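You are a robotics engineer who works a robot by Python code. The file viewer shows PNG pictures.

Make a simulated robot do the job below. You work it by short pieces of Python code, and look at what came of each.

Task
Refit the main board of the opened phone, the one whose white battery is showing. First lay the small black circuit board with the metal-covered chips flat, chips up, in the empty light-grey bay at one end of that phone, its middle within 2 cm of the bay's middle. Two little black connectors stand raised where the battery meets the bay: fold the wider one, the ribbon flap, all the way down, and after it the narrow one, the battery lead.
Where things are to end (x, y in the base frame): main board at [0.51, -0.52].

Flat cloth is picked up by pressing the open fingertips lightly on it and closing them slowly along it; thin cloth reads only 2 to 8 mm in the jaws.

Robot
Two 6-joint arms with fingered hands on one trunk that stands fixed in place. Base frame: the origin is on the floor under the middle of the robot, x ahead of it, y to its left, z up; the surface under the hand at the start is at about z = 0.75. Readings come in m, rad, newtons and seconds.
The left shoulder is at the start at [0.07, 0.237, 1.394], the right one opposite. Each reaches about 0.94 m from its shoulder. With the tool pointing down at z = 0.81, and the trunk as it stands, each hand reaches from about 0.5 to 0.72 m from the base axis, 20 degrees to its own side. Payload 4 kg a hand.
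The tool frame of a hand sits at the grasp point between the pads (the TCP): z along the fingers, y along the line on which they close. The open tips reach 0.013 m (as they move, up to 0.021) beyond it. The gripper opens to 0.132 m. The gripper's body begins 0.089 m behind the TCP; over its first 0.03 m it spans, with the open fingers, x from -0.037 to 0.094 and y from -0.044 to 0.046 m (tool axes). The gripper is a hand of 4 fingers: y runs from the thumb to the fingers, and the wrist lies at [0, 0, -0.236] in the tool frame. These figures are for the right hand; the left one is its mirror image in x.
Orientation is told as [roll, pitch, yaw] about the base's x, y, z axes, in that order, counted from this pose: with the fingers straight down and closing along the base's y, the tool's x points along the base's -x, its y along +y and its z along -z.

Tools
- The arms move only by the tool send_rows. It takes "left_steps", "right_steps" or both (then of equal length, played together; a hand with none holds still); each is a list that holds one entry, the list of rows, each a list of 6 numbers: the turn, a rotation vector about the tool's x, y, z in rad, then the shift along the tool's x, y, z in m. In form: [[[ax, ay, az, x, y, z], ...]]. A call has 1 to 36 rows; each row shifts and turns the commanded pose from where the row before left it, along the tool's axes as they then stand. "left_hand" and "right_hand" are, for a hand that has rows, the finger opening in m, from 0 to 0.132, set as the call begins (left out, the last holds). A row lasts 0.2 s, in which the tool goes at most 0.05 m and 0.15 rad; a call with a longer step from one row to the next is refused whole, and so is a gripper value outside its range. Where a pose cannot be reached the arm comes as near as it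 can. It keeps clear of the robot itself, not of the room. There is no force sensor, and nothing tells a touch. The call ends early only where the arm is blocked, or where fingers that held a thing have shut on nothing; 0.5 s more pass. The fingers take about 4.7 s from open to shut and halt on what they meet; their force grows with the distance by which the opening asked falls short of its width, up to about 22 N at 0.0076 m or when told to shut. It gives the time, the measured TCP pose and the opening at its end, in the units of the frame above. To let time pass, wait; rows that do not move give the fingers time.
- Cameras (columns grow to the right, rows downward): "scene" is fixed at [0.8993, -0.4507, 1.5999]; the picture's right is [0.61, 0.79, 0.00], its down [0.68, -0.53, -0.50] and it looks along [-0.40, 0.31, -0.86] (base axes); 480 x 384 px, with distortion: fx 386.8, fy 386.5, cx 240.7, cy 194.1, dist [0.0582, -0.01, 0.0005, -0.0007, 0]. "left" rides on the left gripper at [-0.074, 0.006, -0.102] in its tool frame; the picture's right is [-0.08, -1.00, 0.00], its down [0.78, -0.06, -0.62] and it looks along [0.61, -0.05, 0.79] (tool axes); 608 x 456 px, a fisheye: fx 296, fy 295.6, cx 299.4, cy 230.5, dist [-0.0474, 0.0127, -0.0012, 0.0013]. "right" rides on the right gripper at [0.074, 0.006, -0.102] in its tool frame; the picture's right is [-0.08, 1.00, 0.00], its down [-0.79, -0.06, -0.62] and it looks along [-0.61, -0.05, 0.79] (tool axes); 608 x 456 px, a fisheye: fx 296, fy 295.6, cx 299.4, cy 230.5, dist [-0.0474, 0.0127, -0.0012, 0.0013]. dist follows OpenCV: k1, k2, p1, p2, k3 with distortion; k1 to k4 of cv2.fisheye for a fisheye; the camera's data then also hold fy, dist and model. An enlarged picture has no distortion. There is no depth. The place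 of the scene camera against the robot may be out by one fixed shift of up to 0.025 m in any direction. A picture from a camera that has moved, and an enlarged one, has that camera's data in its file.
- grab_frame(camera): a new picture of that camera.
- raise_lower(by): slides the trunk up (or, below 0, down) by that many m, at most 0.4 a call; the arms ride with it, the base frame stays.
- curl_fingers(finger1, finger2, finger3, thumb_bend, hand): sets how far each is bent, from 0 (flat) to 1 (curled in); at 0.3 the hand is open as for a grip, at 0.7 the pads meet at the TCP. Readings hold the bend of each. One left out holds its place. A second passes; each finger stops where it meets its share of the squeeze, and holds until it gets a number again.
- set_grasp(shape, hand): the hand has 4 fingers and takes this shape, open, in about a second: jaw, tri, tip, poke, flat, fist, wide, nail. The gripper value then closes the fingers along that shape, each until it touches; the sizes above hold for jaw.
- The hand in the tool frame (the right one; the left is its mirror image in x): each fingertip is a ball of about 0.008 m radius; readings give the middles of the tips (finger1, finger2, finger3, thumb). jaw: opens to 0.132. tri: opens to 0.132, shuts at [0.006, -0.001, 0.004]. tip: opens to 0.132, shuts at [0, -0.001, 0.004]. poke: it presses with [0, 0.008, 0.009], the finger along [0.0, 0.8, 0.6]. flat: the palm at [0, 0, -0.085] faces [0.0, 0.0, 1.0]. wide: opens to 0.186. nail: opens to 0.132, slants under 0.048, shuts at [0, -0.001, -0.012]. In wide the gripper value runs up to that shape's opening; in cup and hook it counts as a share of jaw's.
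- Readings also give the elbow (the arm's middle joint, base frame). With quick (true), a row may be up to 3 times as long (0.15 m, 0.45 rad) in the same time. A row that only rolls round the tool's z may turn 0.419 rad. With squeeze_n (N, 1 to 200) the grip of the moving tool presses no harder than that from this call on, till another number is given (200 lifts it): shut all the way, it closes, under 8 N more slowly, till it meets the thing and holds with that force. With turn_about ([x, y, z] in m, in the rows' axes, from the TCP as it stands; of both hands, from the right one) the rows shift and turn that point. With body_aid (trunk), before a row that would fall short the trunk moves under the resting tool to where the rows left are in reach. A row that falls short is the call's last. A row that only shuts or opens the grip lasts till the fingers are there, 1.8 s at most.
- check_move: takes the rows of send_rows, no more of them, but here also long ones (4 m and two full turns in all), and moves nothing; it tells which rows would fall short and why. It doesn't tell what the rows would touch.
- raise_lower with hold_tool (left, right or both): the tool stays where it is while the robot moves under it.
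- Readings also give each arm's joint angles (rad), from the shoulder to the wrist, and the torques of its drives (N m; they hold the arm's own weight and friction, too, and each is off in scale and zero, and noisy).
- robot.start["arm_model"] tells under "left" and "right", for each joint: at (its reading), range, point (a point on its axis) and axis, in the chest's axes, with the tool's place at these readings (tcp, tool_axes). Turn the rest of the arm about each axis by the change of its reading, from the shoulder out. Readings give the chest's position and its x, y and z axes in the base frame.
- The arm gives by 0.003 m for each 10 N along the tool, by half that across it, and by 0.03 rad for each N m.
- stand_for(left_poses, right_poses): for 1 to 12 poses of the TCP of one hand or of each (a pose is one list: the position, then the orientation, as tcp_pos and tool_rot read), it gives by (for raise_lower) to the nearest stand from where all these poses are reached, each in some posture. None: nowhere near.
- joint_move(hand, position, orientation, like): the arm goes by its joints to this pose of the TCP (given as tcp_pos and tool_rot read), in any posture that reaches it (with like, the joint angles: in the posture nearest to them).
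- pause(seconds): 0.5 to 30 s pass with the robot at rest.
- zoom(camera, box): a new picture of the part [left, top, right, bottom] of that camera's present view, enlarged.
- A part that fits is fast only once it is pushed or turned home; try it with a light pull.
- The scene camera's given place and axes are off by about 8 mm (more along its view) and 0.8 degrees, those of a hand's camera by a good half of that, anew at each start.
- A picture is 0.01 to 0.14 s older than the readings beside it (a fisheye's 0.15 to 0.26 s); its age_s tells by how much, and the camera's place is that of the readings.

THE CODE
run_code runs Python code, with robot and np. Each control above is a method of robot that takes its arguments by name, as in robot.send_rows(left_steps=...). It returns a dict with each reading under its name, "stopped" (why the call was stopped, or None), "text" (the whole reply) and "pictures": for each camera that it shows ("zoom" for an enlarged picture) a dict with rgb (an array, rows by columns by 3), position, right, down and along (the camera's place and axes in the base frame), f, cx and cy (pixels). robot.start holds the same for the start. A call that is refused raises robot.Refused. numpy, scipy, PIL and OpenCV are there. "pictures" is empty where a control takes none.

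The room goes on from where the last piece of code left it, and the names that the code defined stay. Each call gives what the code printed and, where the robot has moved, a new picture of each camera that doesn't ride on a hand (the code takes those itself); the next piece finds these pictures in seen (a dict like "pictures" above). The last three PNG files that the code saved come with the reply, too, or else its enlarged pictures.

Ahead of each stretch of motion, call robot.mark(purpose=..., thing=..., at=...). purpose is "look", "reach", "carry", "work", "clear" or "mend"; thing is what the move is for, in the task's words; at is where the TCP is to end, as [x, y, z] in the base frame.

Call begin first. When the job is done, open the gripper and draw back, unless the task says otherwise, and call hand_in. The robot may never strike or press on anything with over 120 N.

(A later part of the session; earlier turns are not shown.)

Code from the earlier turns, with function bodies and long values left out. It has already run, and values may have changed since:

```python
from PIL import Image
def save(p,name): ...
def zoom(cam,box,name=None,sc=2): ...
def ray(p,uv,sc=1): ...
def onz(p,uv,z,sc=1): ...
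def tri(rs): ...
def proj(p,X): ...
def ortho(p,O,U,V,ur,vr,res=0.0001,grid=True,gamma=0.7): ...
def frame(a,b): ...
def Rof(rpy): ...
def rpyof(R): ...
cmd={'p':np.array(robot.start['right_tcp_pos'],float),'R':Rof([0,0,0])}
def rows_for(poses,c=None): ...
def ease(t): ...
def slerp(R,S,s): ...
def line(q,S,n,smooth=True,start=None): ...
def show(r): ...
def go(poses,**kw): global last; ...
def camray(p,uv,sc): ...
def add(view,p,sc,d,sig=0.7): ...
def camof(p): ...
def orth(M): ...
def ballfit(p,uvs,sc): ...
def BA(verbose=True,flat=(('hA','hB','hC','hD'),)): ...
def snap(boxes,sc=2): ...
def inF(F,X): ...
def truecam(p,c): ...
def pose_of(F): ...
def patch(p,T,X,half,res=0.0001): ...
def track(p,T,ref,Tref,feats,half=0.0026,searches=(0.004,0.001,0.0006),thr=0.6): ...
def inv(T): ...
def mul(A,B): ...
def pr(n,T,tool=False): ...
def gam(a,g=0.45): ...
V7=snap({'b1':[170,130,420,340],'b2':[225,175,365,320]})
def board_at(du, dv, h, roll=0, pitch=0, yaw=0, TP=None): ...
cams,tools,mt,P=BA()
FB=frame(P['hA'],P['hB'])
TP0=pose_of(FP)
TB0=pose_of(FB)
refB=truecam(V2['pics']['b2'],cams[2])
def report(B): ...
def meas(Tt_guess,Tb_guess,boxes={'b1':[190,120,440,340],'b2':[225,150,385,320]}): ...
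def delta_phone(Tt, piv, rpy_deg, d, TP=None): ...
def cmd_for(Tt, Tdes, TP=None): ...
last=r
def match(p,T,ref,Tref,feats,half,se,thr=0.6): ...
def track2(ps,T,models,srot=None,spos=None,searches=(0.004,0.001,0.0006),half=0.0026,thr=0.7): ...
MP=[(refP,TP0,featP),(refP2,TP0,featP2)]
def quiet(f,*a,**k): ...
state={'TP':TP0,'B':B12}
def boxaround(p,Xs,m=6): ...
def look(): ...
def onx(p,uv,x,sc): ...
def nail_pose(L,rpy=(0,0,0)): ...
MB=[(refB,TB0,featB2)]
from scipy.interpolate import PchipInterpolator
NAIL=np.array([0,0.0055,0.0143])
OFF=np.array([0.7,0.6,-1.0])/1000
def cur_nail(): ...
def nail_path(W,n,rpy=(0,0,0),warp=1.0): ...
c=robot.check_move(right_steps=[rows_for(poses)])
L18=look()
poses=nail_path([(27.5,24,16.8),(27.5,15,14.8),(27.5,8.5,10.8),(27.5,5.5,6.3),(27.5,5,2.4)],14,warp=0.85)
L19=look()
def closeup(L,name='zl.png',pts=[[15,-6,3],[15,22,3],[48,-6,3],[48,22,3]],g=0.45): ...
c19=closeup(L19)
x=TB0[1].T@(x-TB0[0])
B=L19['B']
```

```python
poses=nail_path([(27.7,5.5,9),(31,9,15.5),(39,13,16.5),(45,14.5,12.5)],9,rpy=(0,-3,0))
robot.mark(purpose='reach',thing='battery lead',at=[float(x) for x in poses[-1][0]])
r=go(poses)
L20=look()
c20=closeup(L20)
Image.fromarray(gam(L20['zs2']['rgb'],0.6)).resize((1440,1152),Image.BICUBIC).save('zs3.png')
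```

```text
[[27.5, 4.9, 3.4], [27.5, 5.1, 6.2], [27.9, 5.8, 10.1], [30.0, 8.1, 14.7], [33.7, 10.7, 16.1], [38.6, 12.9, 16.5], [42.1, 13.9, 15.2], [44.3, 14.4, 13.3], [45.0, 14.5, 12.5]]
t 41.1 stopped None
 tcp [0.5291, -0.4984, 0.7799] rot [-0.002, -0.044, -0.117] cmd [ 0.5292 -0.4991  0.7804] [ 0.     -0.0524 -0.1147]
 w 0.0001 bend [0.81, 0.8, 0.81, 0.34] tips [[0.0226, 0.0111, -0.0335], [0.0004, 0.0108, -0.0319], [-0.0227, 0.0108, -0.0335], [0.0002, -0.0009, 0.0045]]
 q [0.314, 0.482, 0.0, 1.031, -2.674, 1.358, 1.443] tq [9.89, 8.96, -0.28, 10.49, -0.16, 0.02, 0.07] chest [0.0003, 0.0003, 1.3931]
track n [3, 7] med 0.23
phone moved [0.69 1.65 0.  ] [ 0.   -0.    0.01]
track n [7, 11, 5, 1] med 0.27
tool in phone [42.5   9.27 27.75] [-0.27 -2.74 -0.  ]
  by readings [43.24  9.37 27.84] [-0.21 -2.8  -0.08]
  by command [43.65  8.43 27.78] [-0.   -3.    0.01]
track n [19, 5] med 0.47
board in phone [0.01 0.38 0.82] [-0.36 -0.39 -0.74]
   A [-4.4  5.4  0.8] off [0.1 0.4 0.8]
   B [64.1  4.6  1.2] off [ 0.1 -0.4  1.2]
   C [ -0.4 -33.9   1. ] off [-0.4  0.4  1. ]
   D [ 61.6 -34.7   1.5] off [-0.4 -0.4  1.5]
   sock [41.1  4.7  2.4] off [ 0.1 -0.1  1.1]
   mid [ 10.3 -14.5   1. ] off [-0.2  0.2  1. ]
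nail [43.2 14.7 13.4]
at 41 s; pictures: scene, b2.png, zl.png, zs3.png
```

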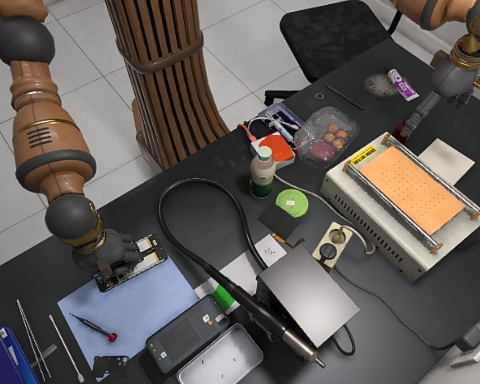

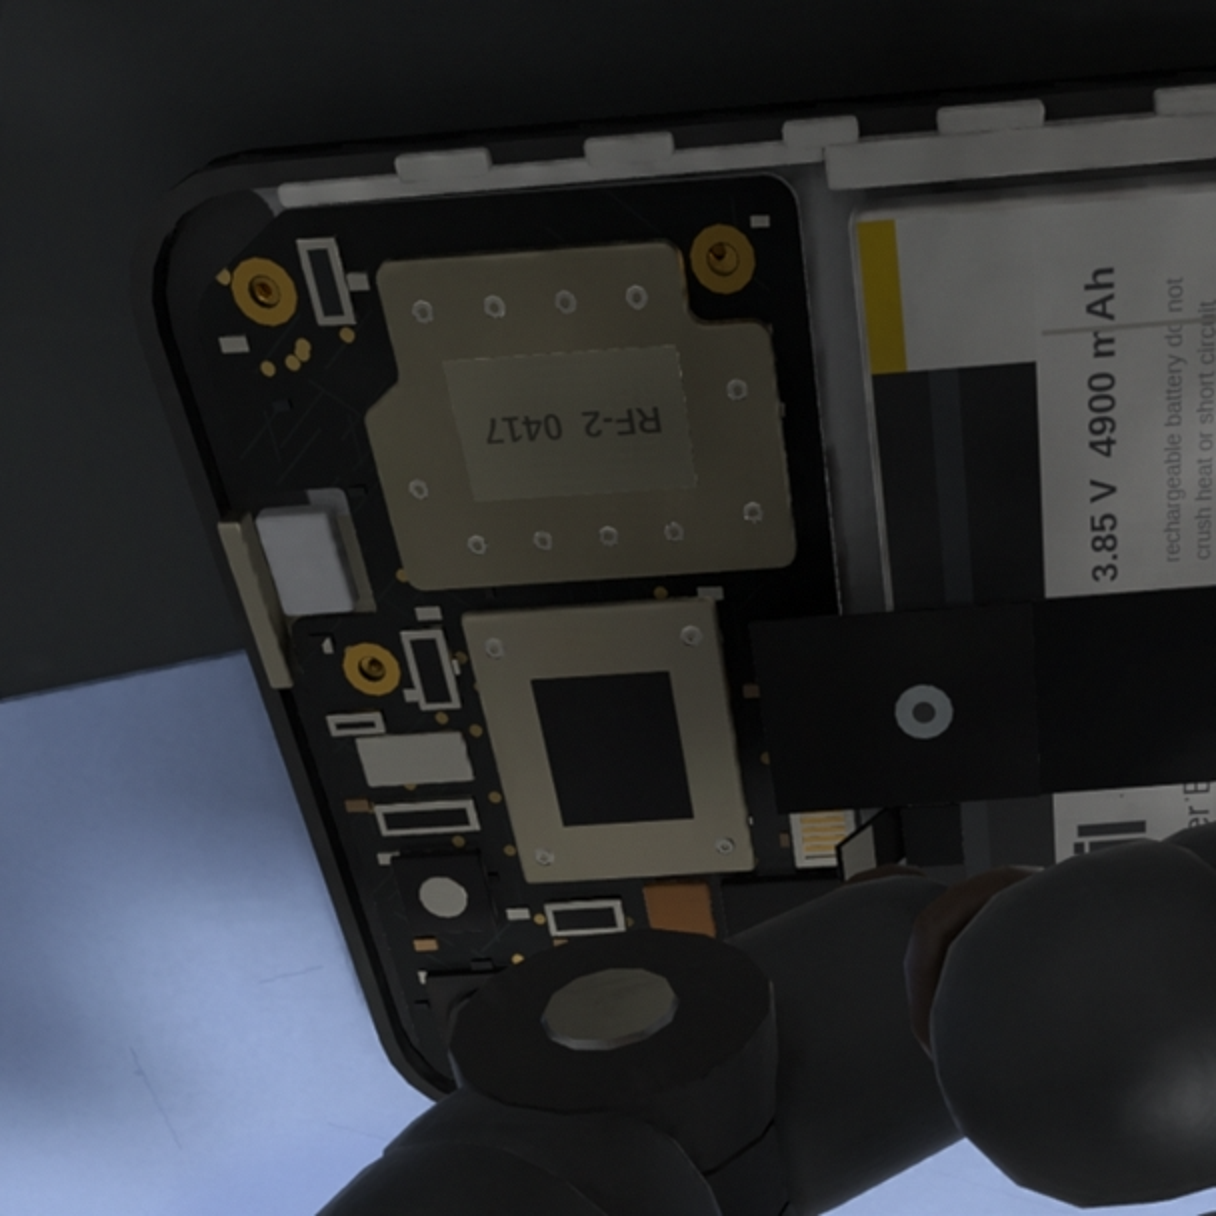

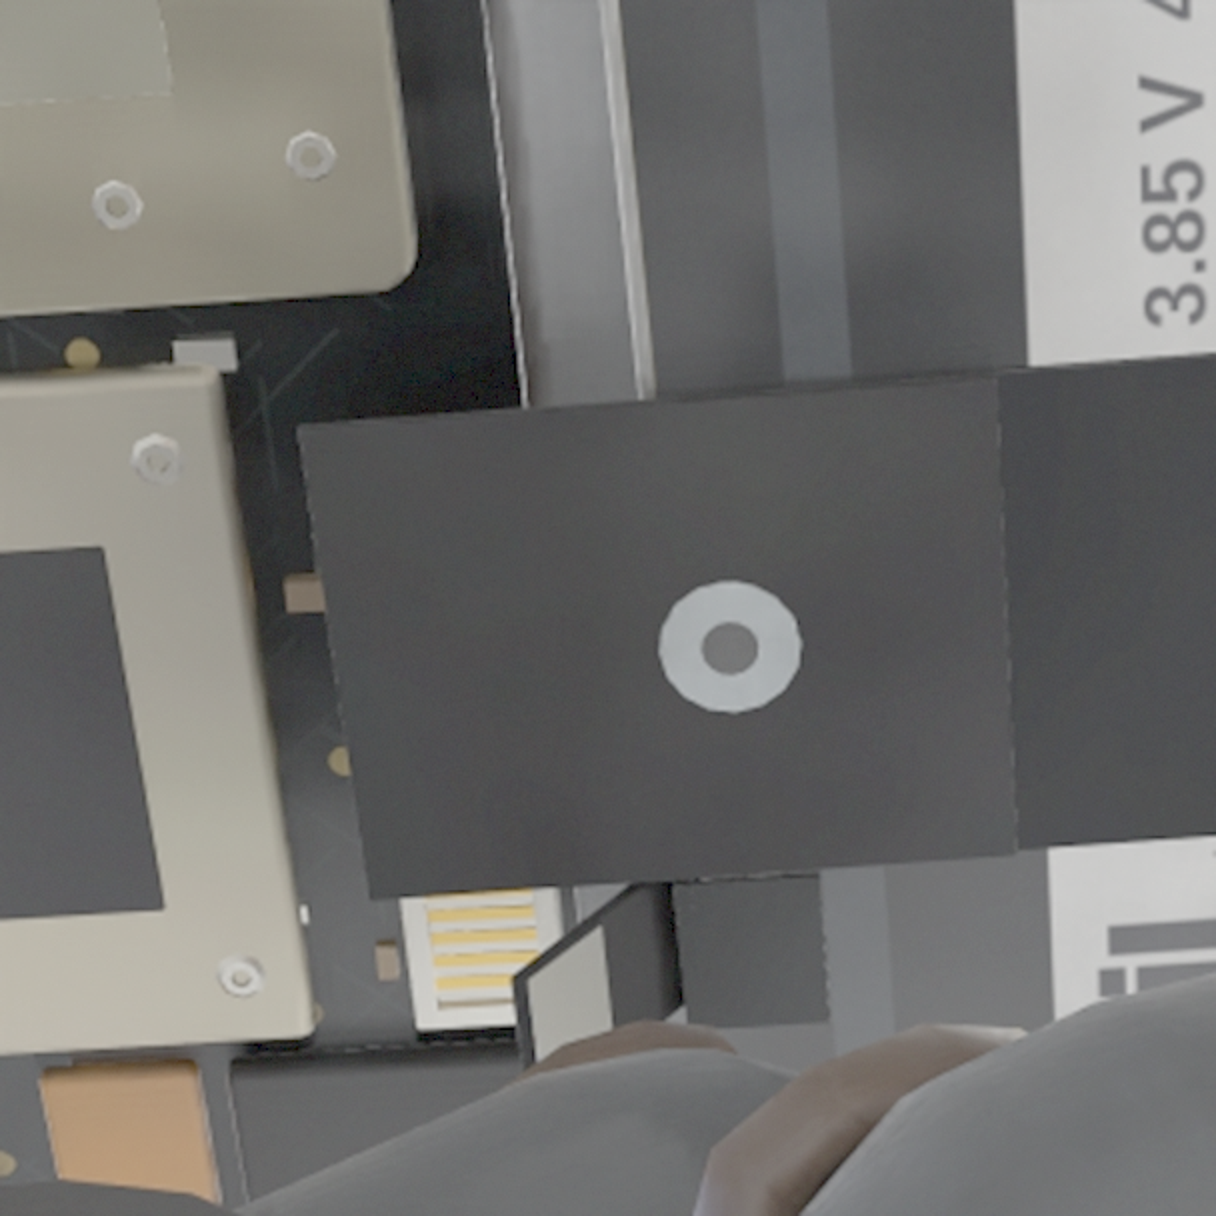

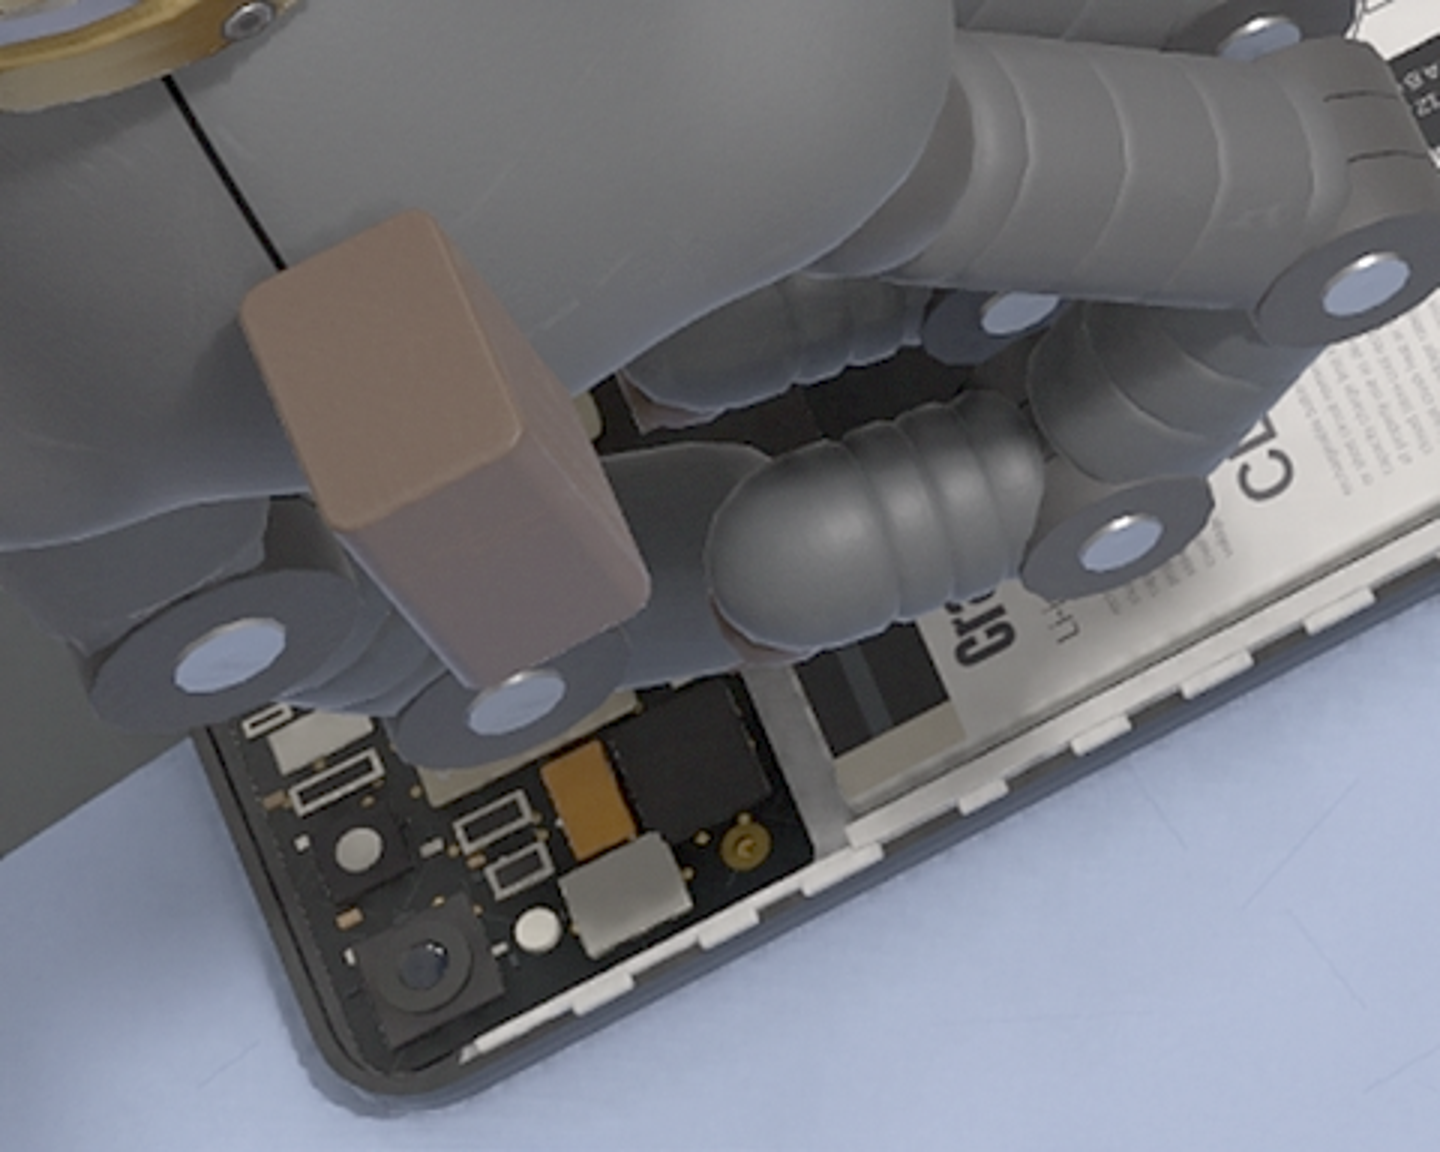

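```python
for uv in [(299,428),(998,378),(1200,357)]: print('flap',onx(c20,uv,0.02265,2).round(2))
for uv in [(371,898),(1018,853),(1200,836)]: print('flap far',onx(c20,uv,0.0379,2).round(2))
for uv in [(526,975),(516,975),(668,888)]: print('lead',onx(c20,uv,0.0381,2).round(2))
print('lead hinge',onx(c20,(683,1003),0.0434,2).round(2))
for h in (12.5,13.5,15): print(h,[(onz(c20,uv,h/1000,2)*1000).round(1).tolist() for uv in [(520,1078),(575,1042),(640,1022),(705,1026),(735,1047)]])
for h in (4.2,5,6): print(h,[(onz(c19,uv,h/1000,2)*1000).round(1).tolist() for uv in [(262,480),(325,442),(395,424),(450,428),(480,445)]])
print('hub now',onx(truecam(L20['b'],mt),(610,1005),0.0105,2),'hub pressed',onx(truecam(L19['b'],mt),(425,703),0.0105,2),'hub nail shape',onx(truecam(V7['pics']['b1'],mt),(35,572),0.0105,2))
```

```text
flap [22.65 -1.03  4.27]
flap [22.65 18.72  4.53]
flap [22.65 24.4   4.18]
flap far [37.9  -1.07  4.08]
flap far [37.9  18.67  4.2 ]
flap far [37.9  24.19  3.97]
lead [38.1   3.82  8.9 ]
lead [38.1   3.52  8.86]
lead [38.1   8.01  4.43]
lead hinge [43.4   7.98  2.39]
12.5 [[39.4, 3.6, 12.5], [38.3, 5.4, 12.5], [37.8, 7.3, 12.5], [38.1, 9.2, 12.5], [38.8, 10.0, 12.5]]
13.5 [[38.8, 3.7, 13.5], [37.7, 5.4, 13.5], [37.2, 7.4, 13.5], [37.4, 9.2, 13.5], [38.2, 10.0, 13.5]]
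15 [[37.8, 3.9, 15.0], [36.7, 5.6, 15.0], [36.2, 7.5, 15.0], [36.5, 9.3, 15.0], [37.3, 10.1, 15.0]]
4.2 [[23.9, -2.7, 4.2], [22.8, -0.8, 4.2], [22.4, 1.3, 4.2], [22.7, 2.8, 4.2], [23.3, 3.6, 4.2]]
5 [[23.5, -2.6, 5.0], [22.4, -0.7, 5.0], [22.0, 1.3, 5.0], [22.2, 2.8, 5.0], [22.9, 3.7, 5.0]]
6 [[22.9, -2.6, 6.0], [21.8, -0.7, 6.0], [21.4, 1.3, 6.0], [21.7, 2.9, 6.0], [22.3, 3.7, 6.0]]
hub now [ 10.5    -17.7148  -8.8034] hub pressed [ 10.5    -15.9962  -9.1159] hub nail shape [ 10.5    -46.7607 -19.0004]
at 41 s; pictures: none, as the robot has not moved
```

```python
poses=nail_path([(45.7,11,9.5),(45.9,7.5,6),(45.9,6.3,3.2),(45.9,6.2,0.9)],10,rpy=(0,-3,0),warp=0.85)
robot.mark(purpose='work',thing='battery lead',at=[float(x) for x in poses[-1][0]])
r=go(poses)
L21=look()
c21=closeup(L21,pts=[[28,-6,3],[28,16,3],[50,-6,3],[50,16,3]])
Image.fromarray(gam(L21['zs2']['rgb'],0.6)).resize((1440,1152),Image.BICUBIC).save('zs3.png')
Tt=L21['Tt'];print('true nail',(Tt[0]+Tt[1]@(np.array(last['right_fingertips'][3])+[0,0.0023,0.0113]))*1000)
```

```text
[[45.2, 14.0, 12.1], [45.5, 12.8, 11.1], [45.7, 11.3, 9.8], [45.8, 9.6, 8.3], [45.9, 8.0, 6.7], [45.9, 6.9, 4.9], [45.9, 6.3, 3.3], [45.9, 6.2, 2.0], [45.9, 6.2, 1.2], [45.9, 6.2, 0.9]]
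t 43.2 stopped None
 tcp [0.5284, -0.5079, 0.7705] rot [-0.004, -0.05, -0.117] cmd [ 0.529  -0.5075  0.7688] [ 0.     -0.0524 -0.1149]
 w 0.0001 bend [0.81, 0.8, 0.81, 0.34] tips [[0.0226, 0.0111, -0.0335], [0.0004, 0.0108, -0.0319], [-0.0227, 0.0108, -0.0335], [-0.0002, 0.0024, 0.0031]]
 q [0.337, 0.482, 0.0, 0.962, -2.672, 1.314, 1.412] tq [8.92, 7.75, -0.29, 8.04, -0.07, 0.09, 0.05] chest [-0.0003, 0.0006, 1.3931]
track n [2, 8] med 0.21
phone moved [1.13 1.66 0.  ] [ 0.   -0.    0.24]
track n [8, 10, 5, 1] med 0.3
tool in phone [45.19  0.38 16.82] [-0.43 -2.85 -0.01]
  by readings [44.31 -0.5  17.41] [-0.26 -2.92 -0.38]
  by command [44.02 -0.08 16.18] [-0.   -3.   -0.23]
track n [18, 4] med 0.38
board in phone [-0.12  0.43  1.27] [-0.04 -0.52 -0.77]
   A [-4.6  5.5  1.2] off [-0.1  0.5  1.2]
   B [63.9  4.6  1.8] off [-0.1 -0.4  1.8]
   C [ -0.6 -33.9   1.3] off [-0.6  0.4  1.3]
   D [ 61.4 -34.7   1.9] off [-0.6 -0.4  1.9]
   sock [40.9  4.7  2.9] off [-0.1 -0.1  1.6]
   mid [ 10.2 -14.4   1.4] off [-0.3  0.3  1.4]
nail [45.9  5.8  2.5]
true nail [46.1079  4.9688  2.4156]
at 43 s; pictures: scene, b2.png, zl.png, zs3.png
```

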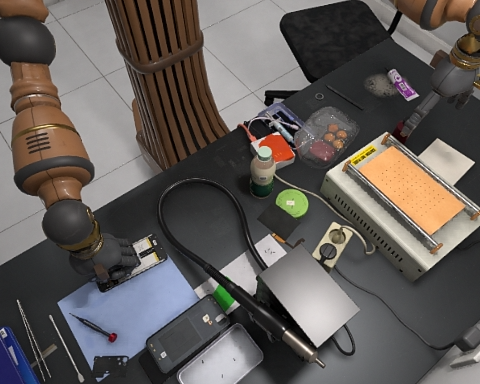

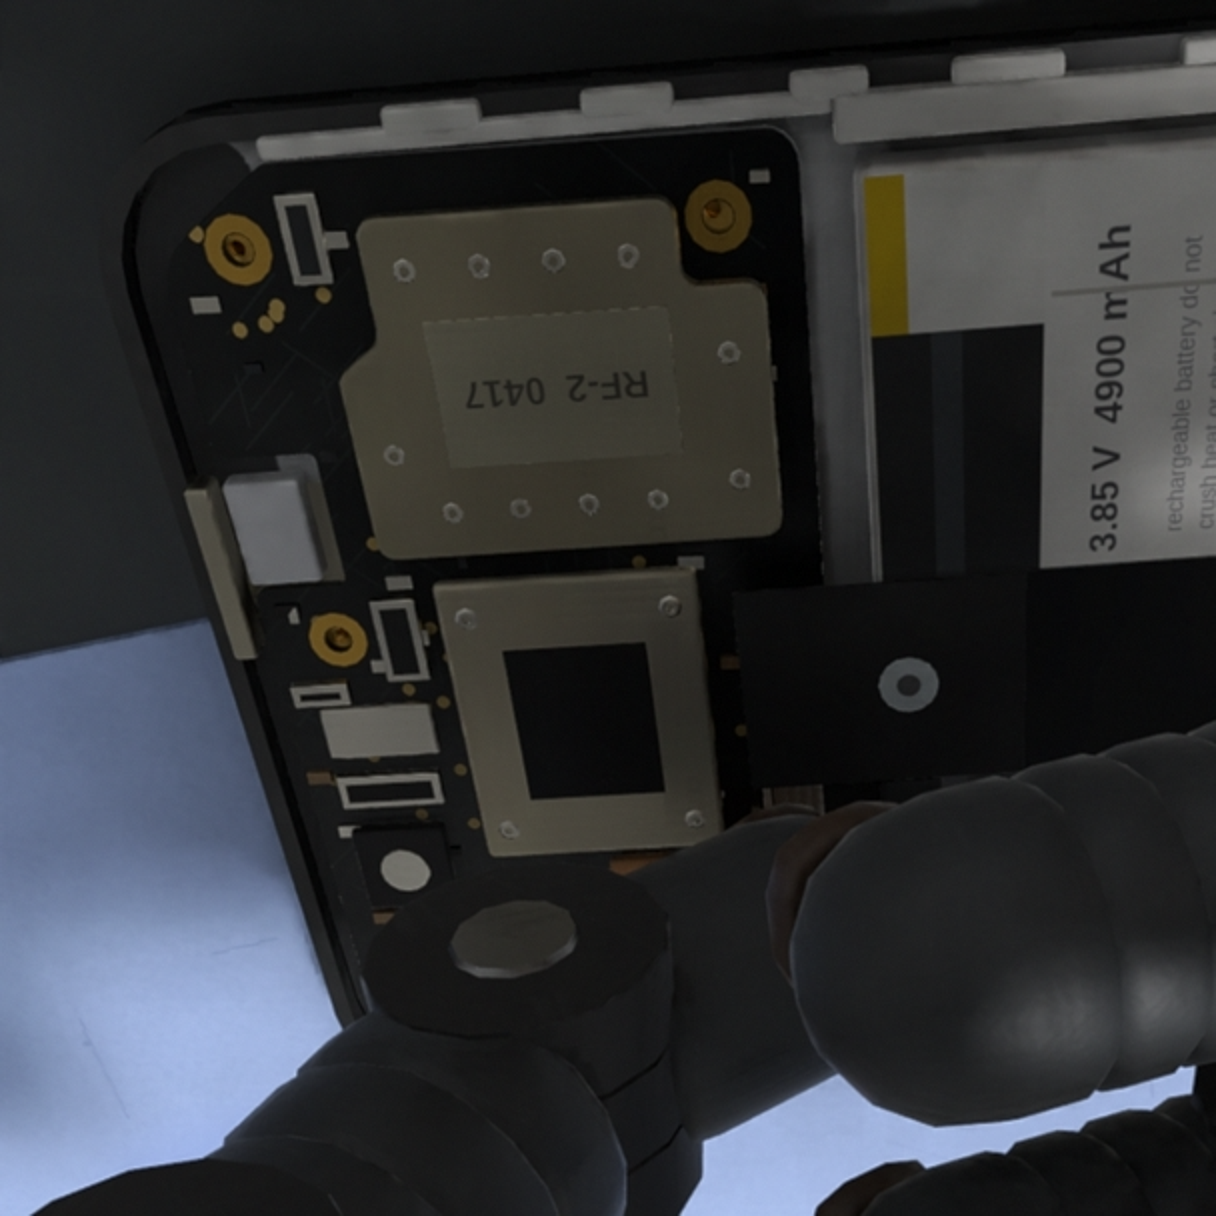

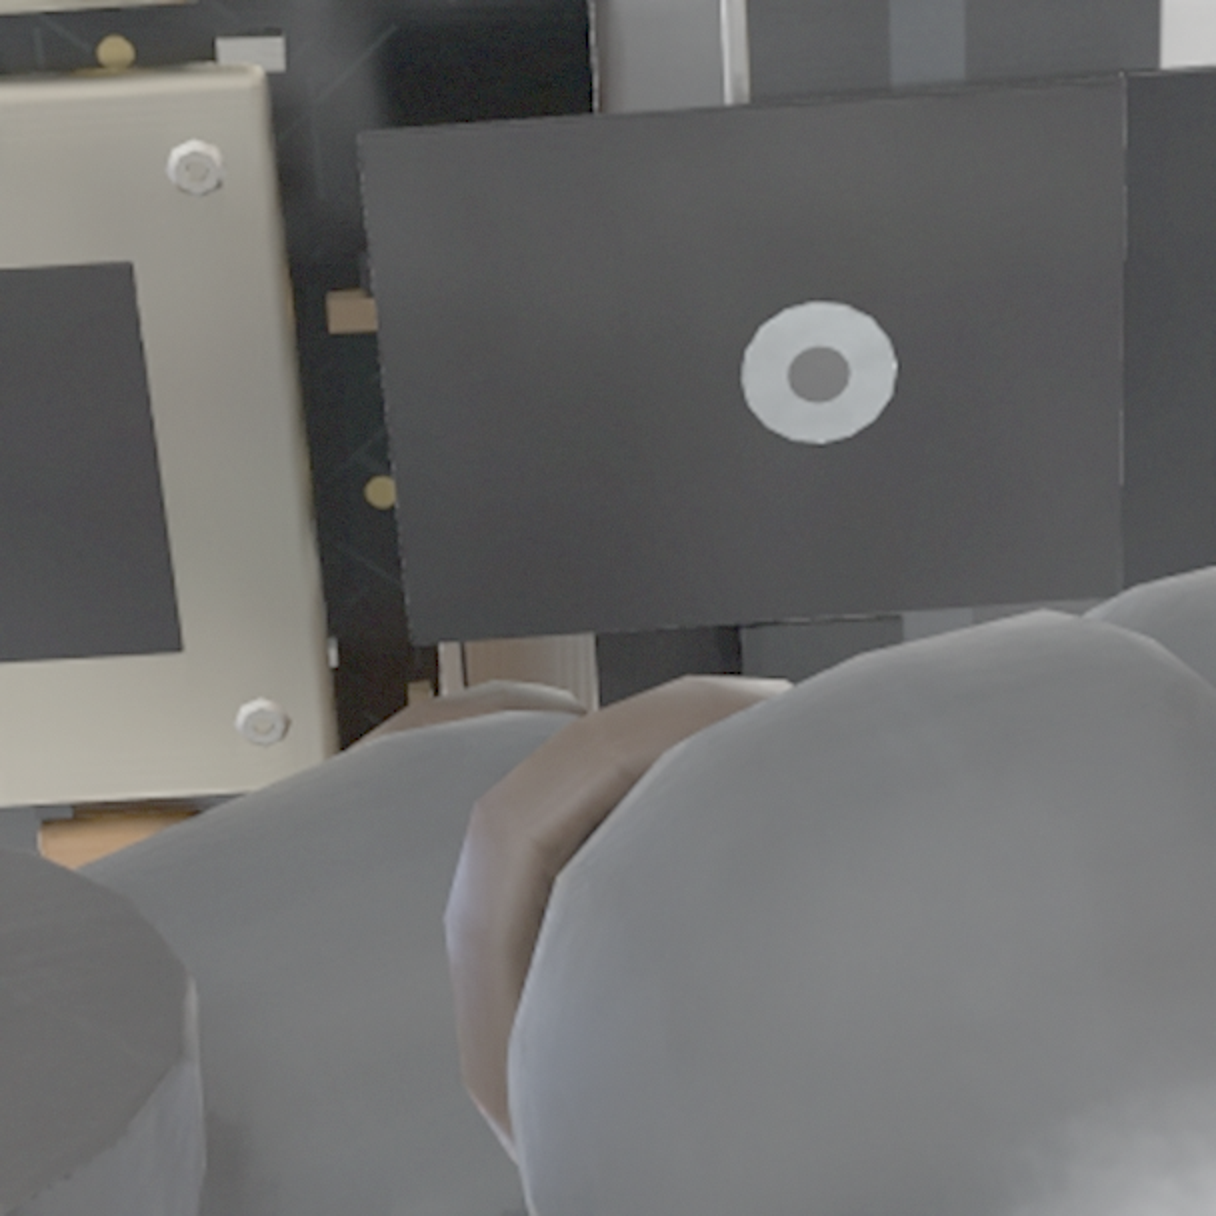

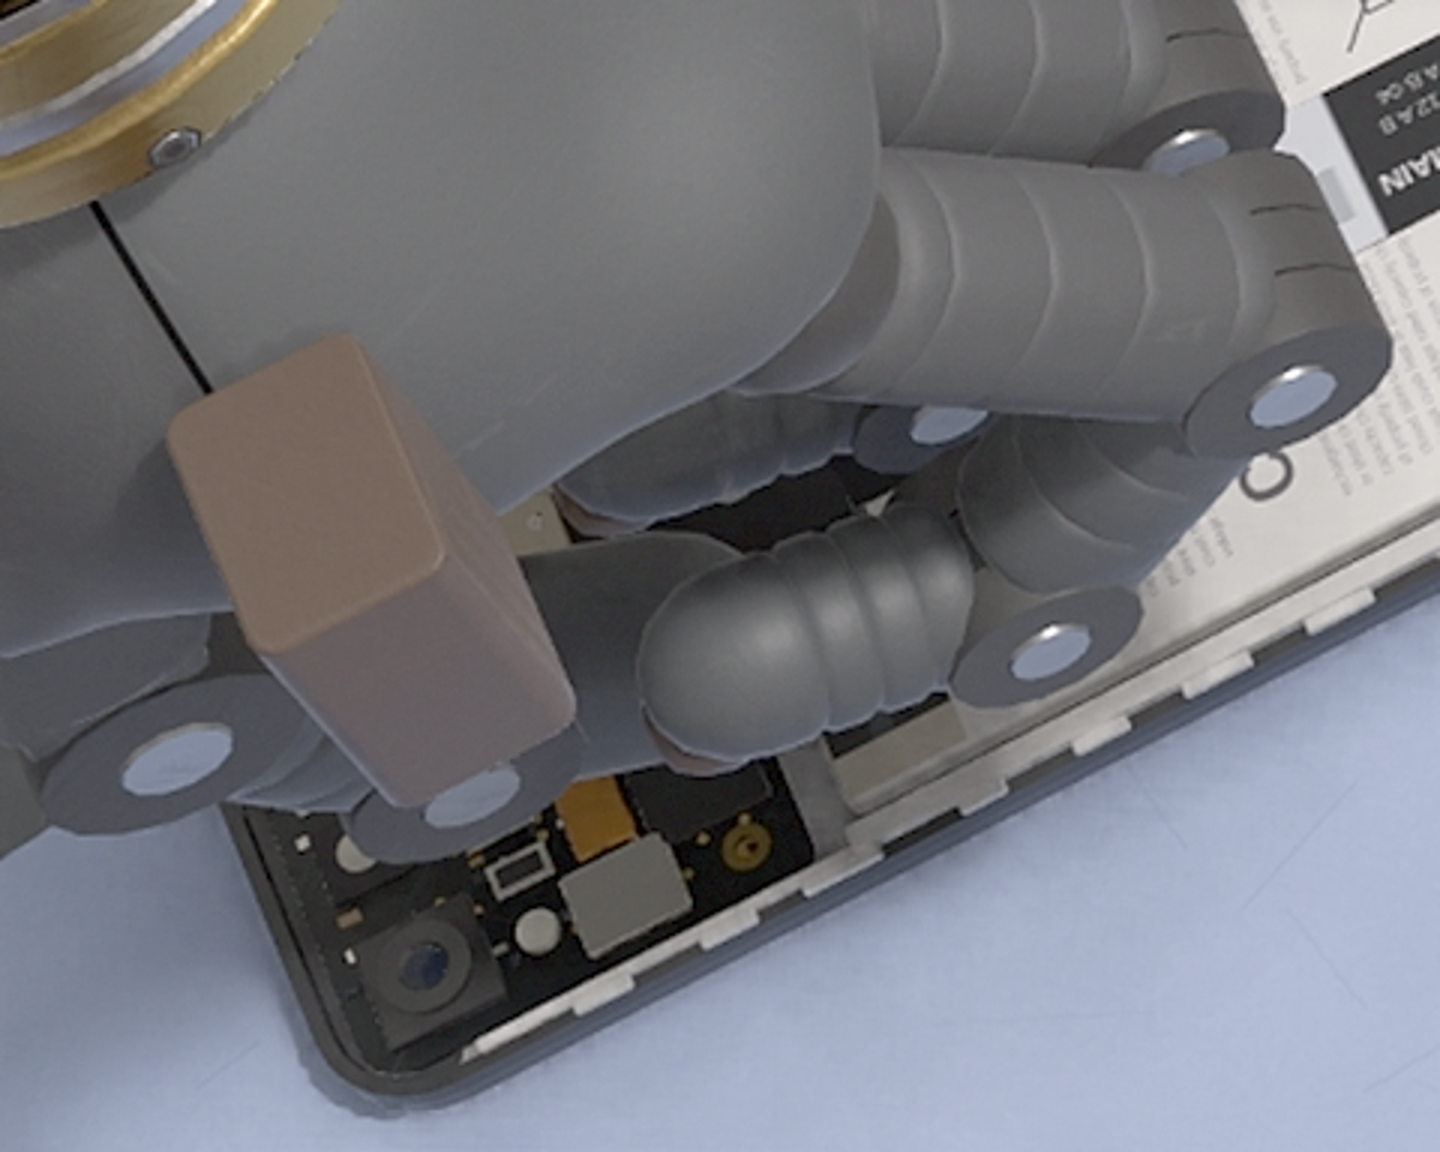

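```python
C=nail_pose((45,6.2,31),(0,-3,0))
robot.mark(purpose='clear',thing='battery lead',at=[float(x) for x in C[0]])
r=go(line(*C,6))
L22=look()
c22=closeup(L22,pts=[[28,-6,3],[28,16,3],[50,-6,3],[50,16,3]])
zq=quiet(zoom,'scene',[104,254,128,280]);Image.fromarray(gam(zq['rgb'],0.5)).resize((1440,1152),Image.BICUBIC).save('zs3.png')
```

```text
t 44.7 stopped None
 tcp [0.5279, -0.5069, 0.7982] rot [0.001, -0.054, -0.111] cmd [ 0.5286 -0.5072  0.7989] [ 0.     -0.0524 -0.1109]
 w 0.0001 bend [0.81, 0.8, 0.81, 0.34] tips [[0.0226, 0.0111, -0.0335], [0.0004, 0.0108, -0.0319], [-0.0227, 0.0108, -0.0335], [-0.0002, -0.0001, 0.005]]
 q [0.3, 0.513, 0.0, 1.086, -2.642, 1.391, 1.449] tq [10.46, 9.67, -0.2, 9.61, -0.05, 0.05, -0.02] chest [-0.0001, 0.0002, 1.3931]
track n [4, 10] med 0.26
phone moved [0.79 1.66 0.  ] [ 0.   -0.    0.06]
track n [10, 14, 6, 2] med 0.28
tool in phone [44.89  2.09 43.5 ] [-0.21 -3.23  0.32]
  by readings [43.37  1.42 45.19] [-0.03 -3.21  0.23]
  by command [43.89  0.23 46.28] [-0.   -3.    0.18]
track n [21, 5] med 0.58
board in phone [0.02 0.46 0.93] [-0.68  0.09 -0.82]
   A [-4.4  5.5  0.9] off [0.1 0.5 0.9]
   B [64.1  4.5  0.8] off [ 0.1 -0.5  0.8]
   C [ -0.5 -33.8   1.3] off [-0.5  0.5  1.3]
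   D [ 61.5 -34.7   1.2] off [-0.5 -0.4  1.2]
   sock [41.1  4.7  2.1] off [ 0.1 -0.1  0.8]
   mid [ 10.3 -14.4   1.1] off [-0.2  0.3  1.1]
nail [45.7  7.5 29.2]
at 45 s; pictures: scene, b2.png, zl.png, zs3.png
```

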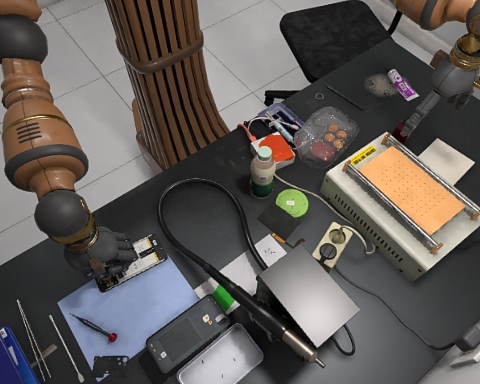

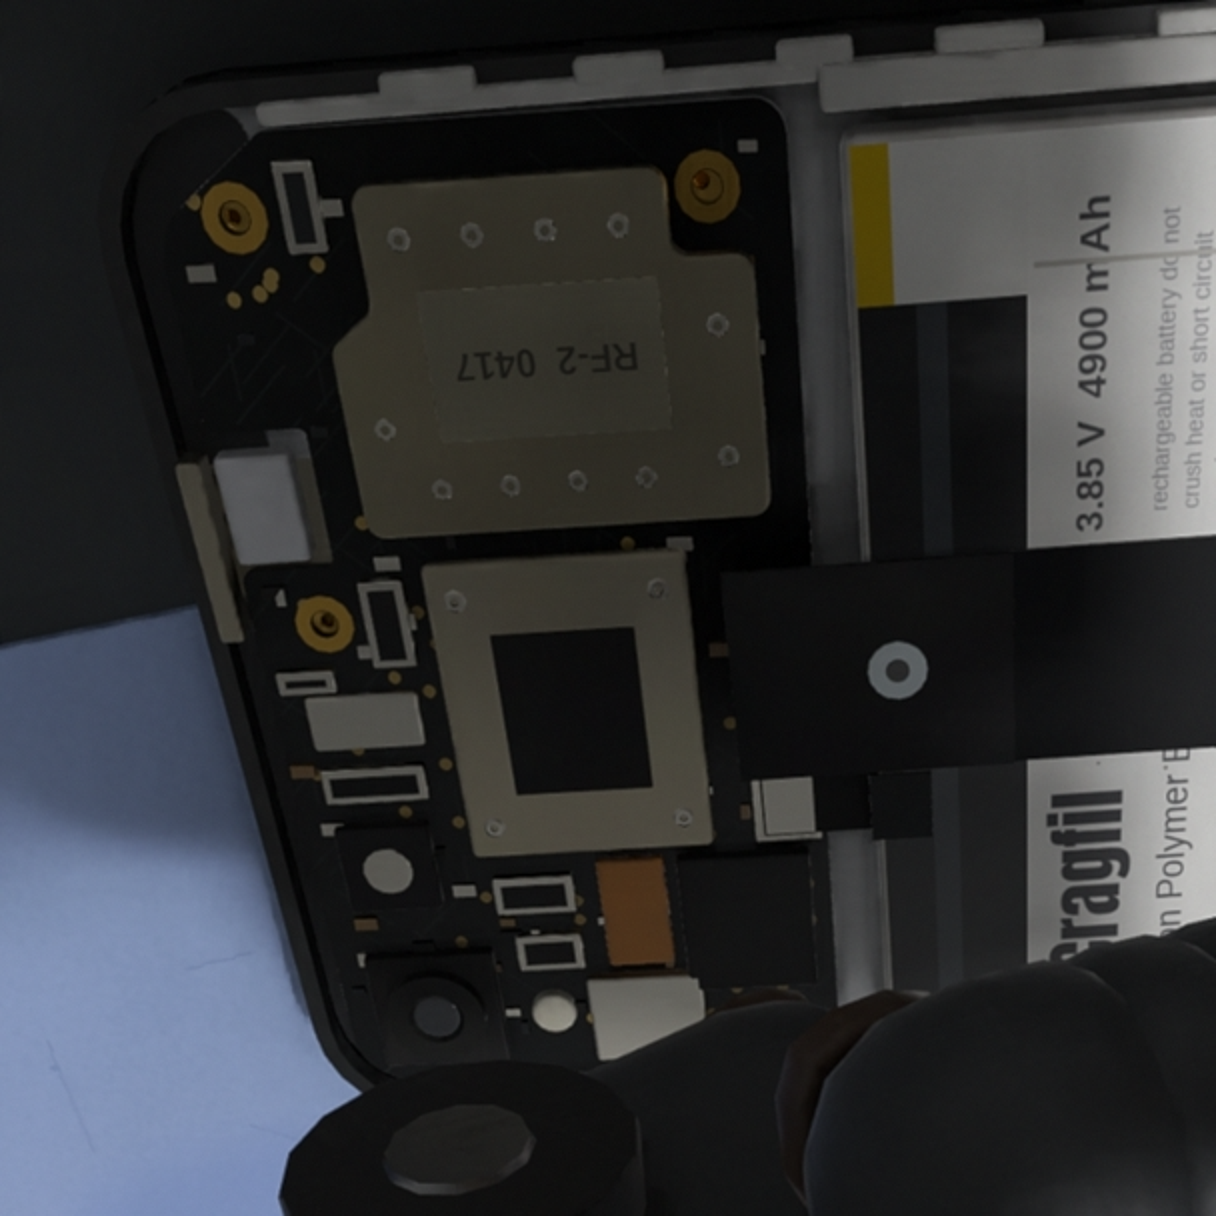

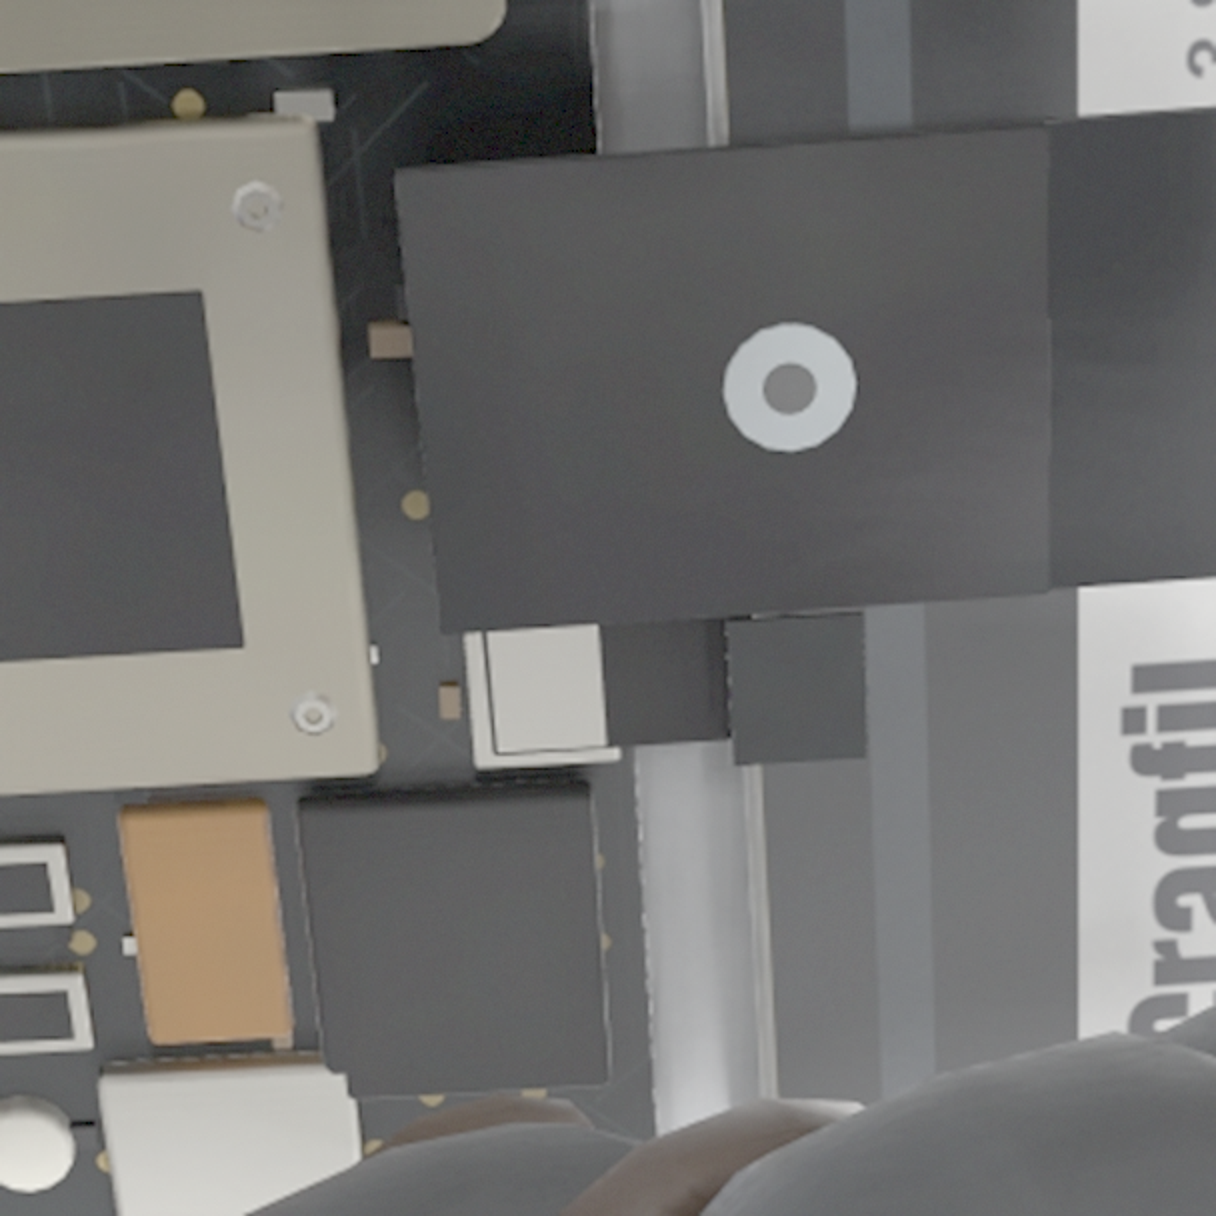

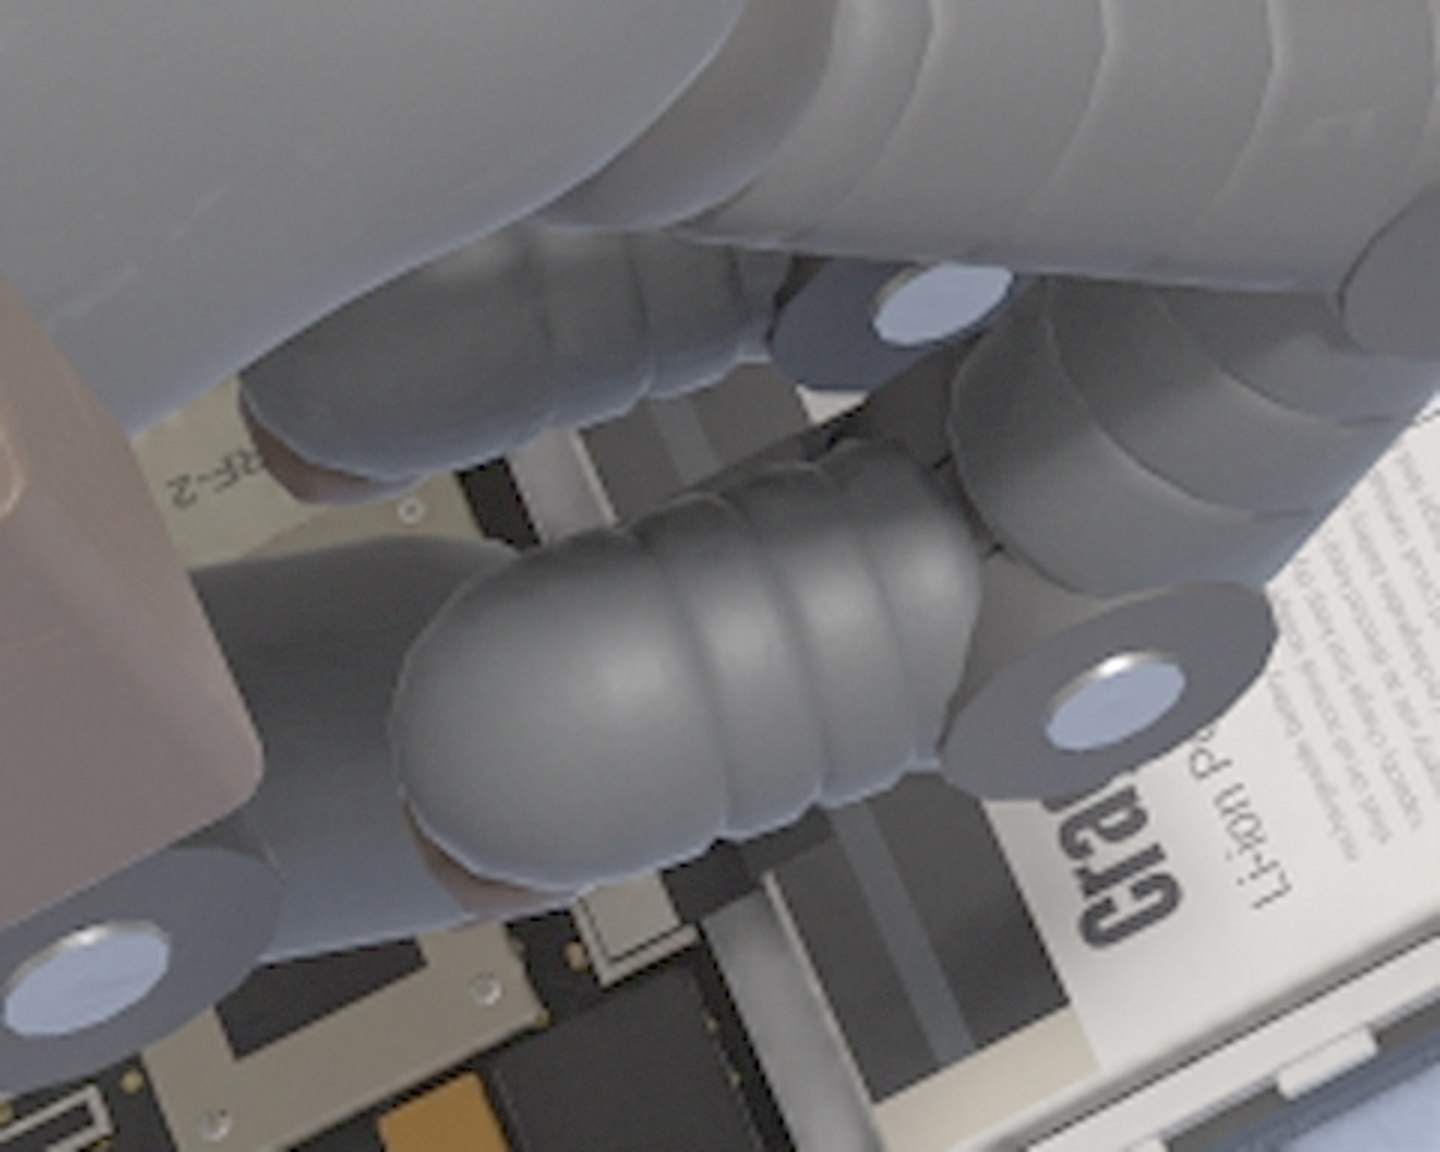

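```python
print('lead edge',[onx(c22,uv,0.0434,2).round(2).tolist() for uv in [(495,756),(608,748),(728,741)]])
tg=np.array([0.45,-0.475,0.92]);p0=cmd['p'].copy();n=10;poses=[]
for i in range(1,n+1):
    t=i/n;q=p0+(tg-p0)*ease((t-0.1)/0.9);q[2]=p0[2]+(tg[2]-p0[2])*ease(t/0.95);poses.append((q,slerp(cmd['R'],Rof([0,0,-0.05]),ease(t))))
robot.mark(purpose='clear',thing='phone',at=[float(x) for x in tg])
try: r=go(poses,right_hand=0.132)
except robot.Refused as e:
    print(e);r=go(poses)
print(r['right_shape'])
if r['right_shape']=='poke':
    r=robot.set_grasp(shape='jaw',hand='right');last=r;show(r)
zf=zoom('scene',[70,205,180,305],'zf.png',2)
zq=zoom('scene',[86,248,146,296]);Image.fromarray(gam(zq['rgb'],0.7)).resize((1440,1152),Image.BICUBIC).save('zs3.png')
zs=quiet(zoom,'scene',[86,228,170,296])
TP=track2([truecam(zs,cams['s'])],state['TP'],MP,srot=np.array([1e-4,1e-4,1]),spos=np.array([1,1,1e-5]));pr('phone moved',mul(inv(TP0),TP))
B=track2([truecam(zq,mul(inv(TP),cams['s']))],L18['B'],MB,srot=np.array([1e-3,1e-3,1]),spos=np.array([1,1,1e-4]));pr('board in phone',B)
Bw=mul(TP,B);print('board middle',Bw[0]+Bw[1]@[0.0297,-0.0147,0])
```

```text
lead edge [[43.4, 0.17, 2.12], [43.4, 3.97, 2.11], [43.4, 8.0, 2.21]]
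t 47.2 stopped None
 tcp [0.4486, -0.4736, 0.9189] rot [0.001, -0.002, -0.053] cmd [ 0.45  -0.475  0.92 ] [ 0.    0.   -0.05]
 w 0.0001 bend [0.81, 0.8, 0.81, 0.34] tips [[0.0226, 0.0111, -0.0335], [0.0004, 0.0108, -0.0319], [-0.0227, 0.0108, -0.0335], [-0.0002, -0.0001, 0.005]]
 q [0.019, 0.768, 0.0, 1.712, -2.367, 1.689, 1.721] tq [7.41, 10.66, -0.25, 8.07, -0.23, 0.14, -0.01] chest [0.0003, 0.0002, 1.3931]
poke
t 48.1 stopped None
 tcp [0.4487, -0.4734, 0.9187] rot [0.001, -0.002, -0.053] cmd [ 0.45  -0.475  0.92 ] [ 0.    0.   -0.05]
 w 0.1299 bend [0.33, 0.33, 0.33, 0.3] tips [[0.0227, 0.0695, 0.0055], [0.0006, 0.0694, 0.0063], [-0.0231, 0.0696, 0.0065], [0.0003, -0.0714, 0.0066]]
 q [0.019, 0.766, 0.0, 1.71, -2.367, 1.691, 1.721] tq [7.05, 11.31, -0.26, 8.57, -0.09, 0.07, 0.04] chest [0.0001, 0.0002, 1.3931]
3.86 times; it has an f, cx and cy of its own {'position': array([ 0.8993, -0.4507,  1.5999]), 'right': array([0.612 , 0.7909, 0.    ]), 'down': array([ 0.684 , -0.5293, -0.5021]), 'along': array([-0.3971,  0.3073, -0.8648]), 'f': 1492.7, 'cx': 681.7, 'cy': -41.5, 'age_s': 0.059} (384, 480, 3)
8.03 times; it has an f, cx and cy of its own {'position': array([ 0.8993, -0.4507,  1.5999]), 'right': array([0.612 , 0.7909, 0.    ]), 'down': array([ 0.684 , -0.5293, -0.5021]), 'along': array([-0.3971,  0.3073, -0.8648]), 'f': 3105.4, 'cx': 1231.1, 'cy': -428.5, 'age_s': 0.059} (384, 480, 3)
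track n [14, 17] med 0.15
phone moved [0.65 1.69 0.  ] [ 0.   -0.   -0.01]
track n [18] med 0.21
board in phone [0.09 0.32 0.99] [-0.12 -0.15 -0.8 ]
board middle [ 0.5125 -0.5205  0.7537]
at 48 s; pictures: scene, zf.png, zs3.png
```

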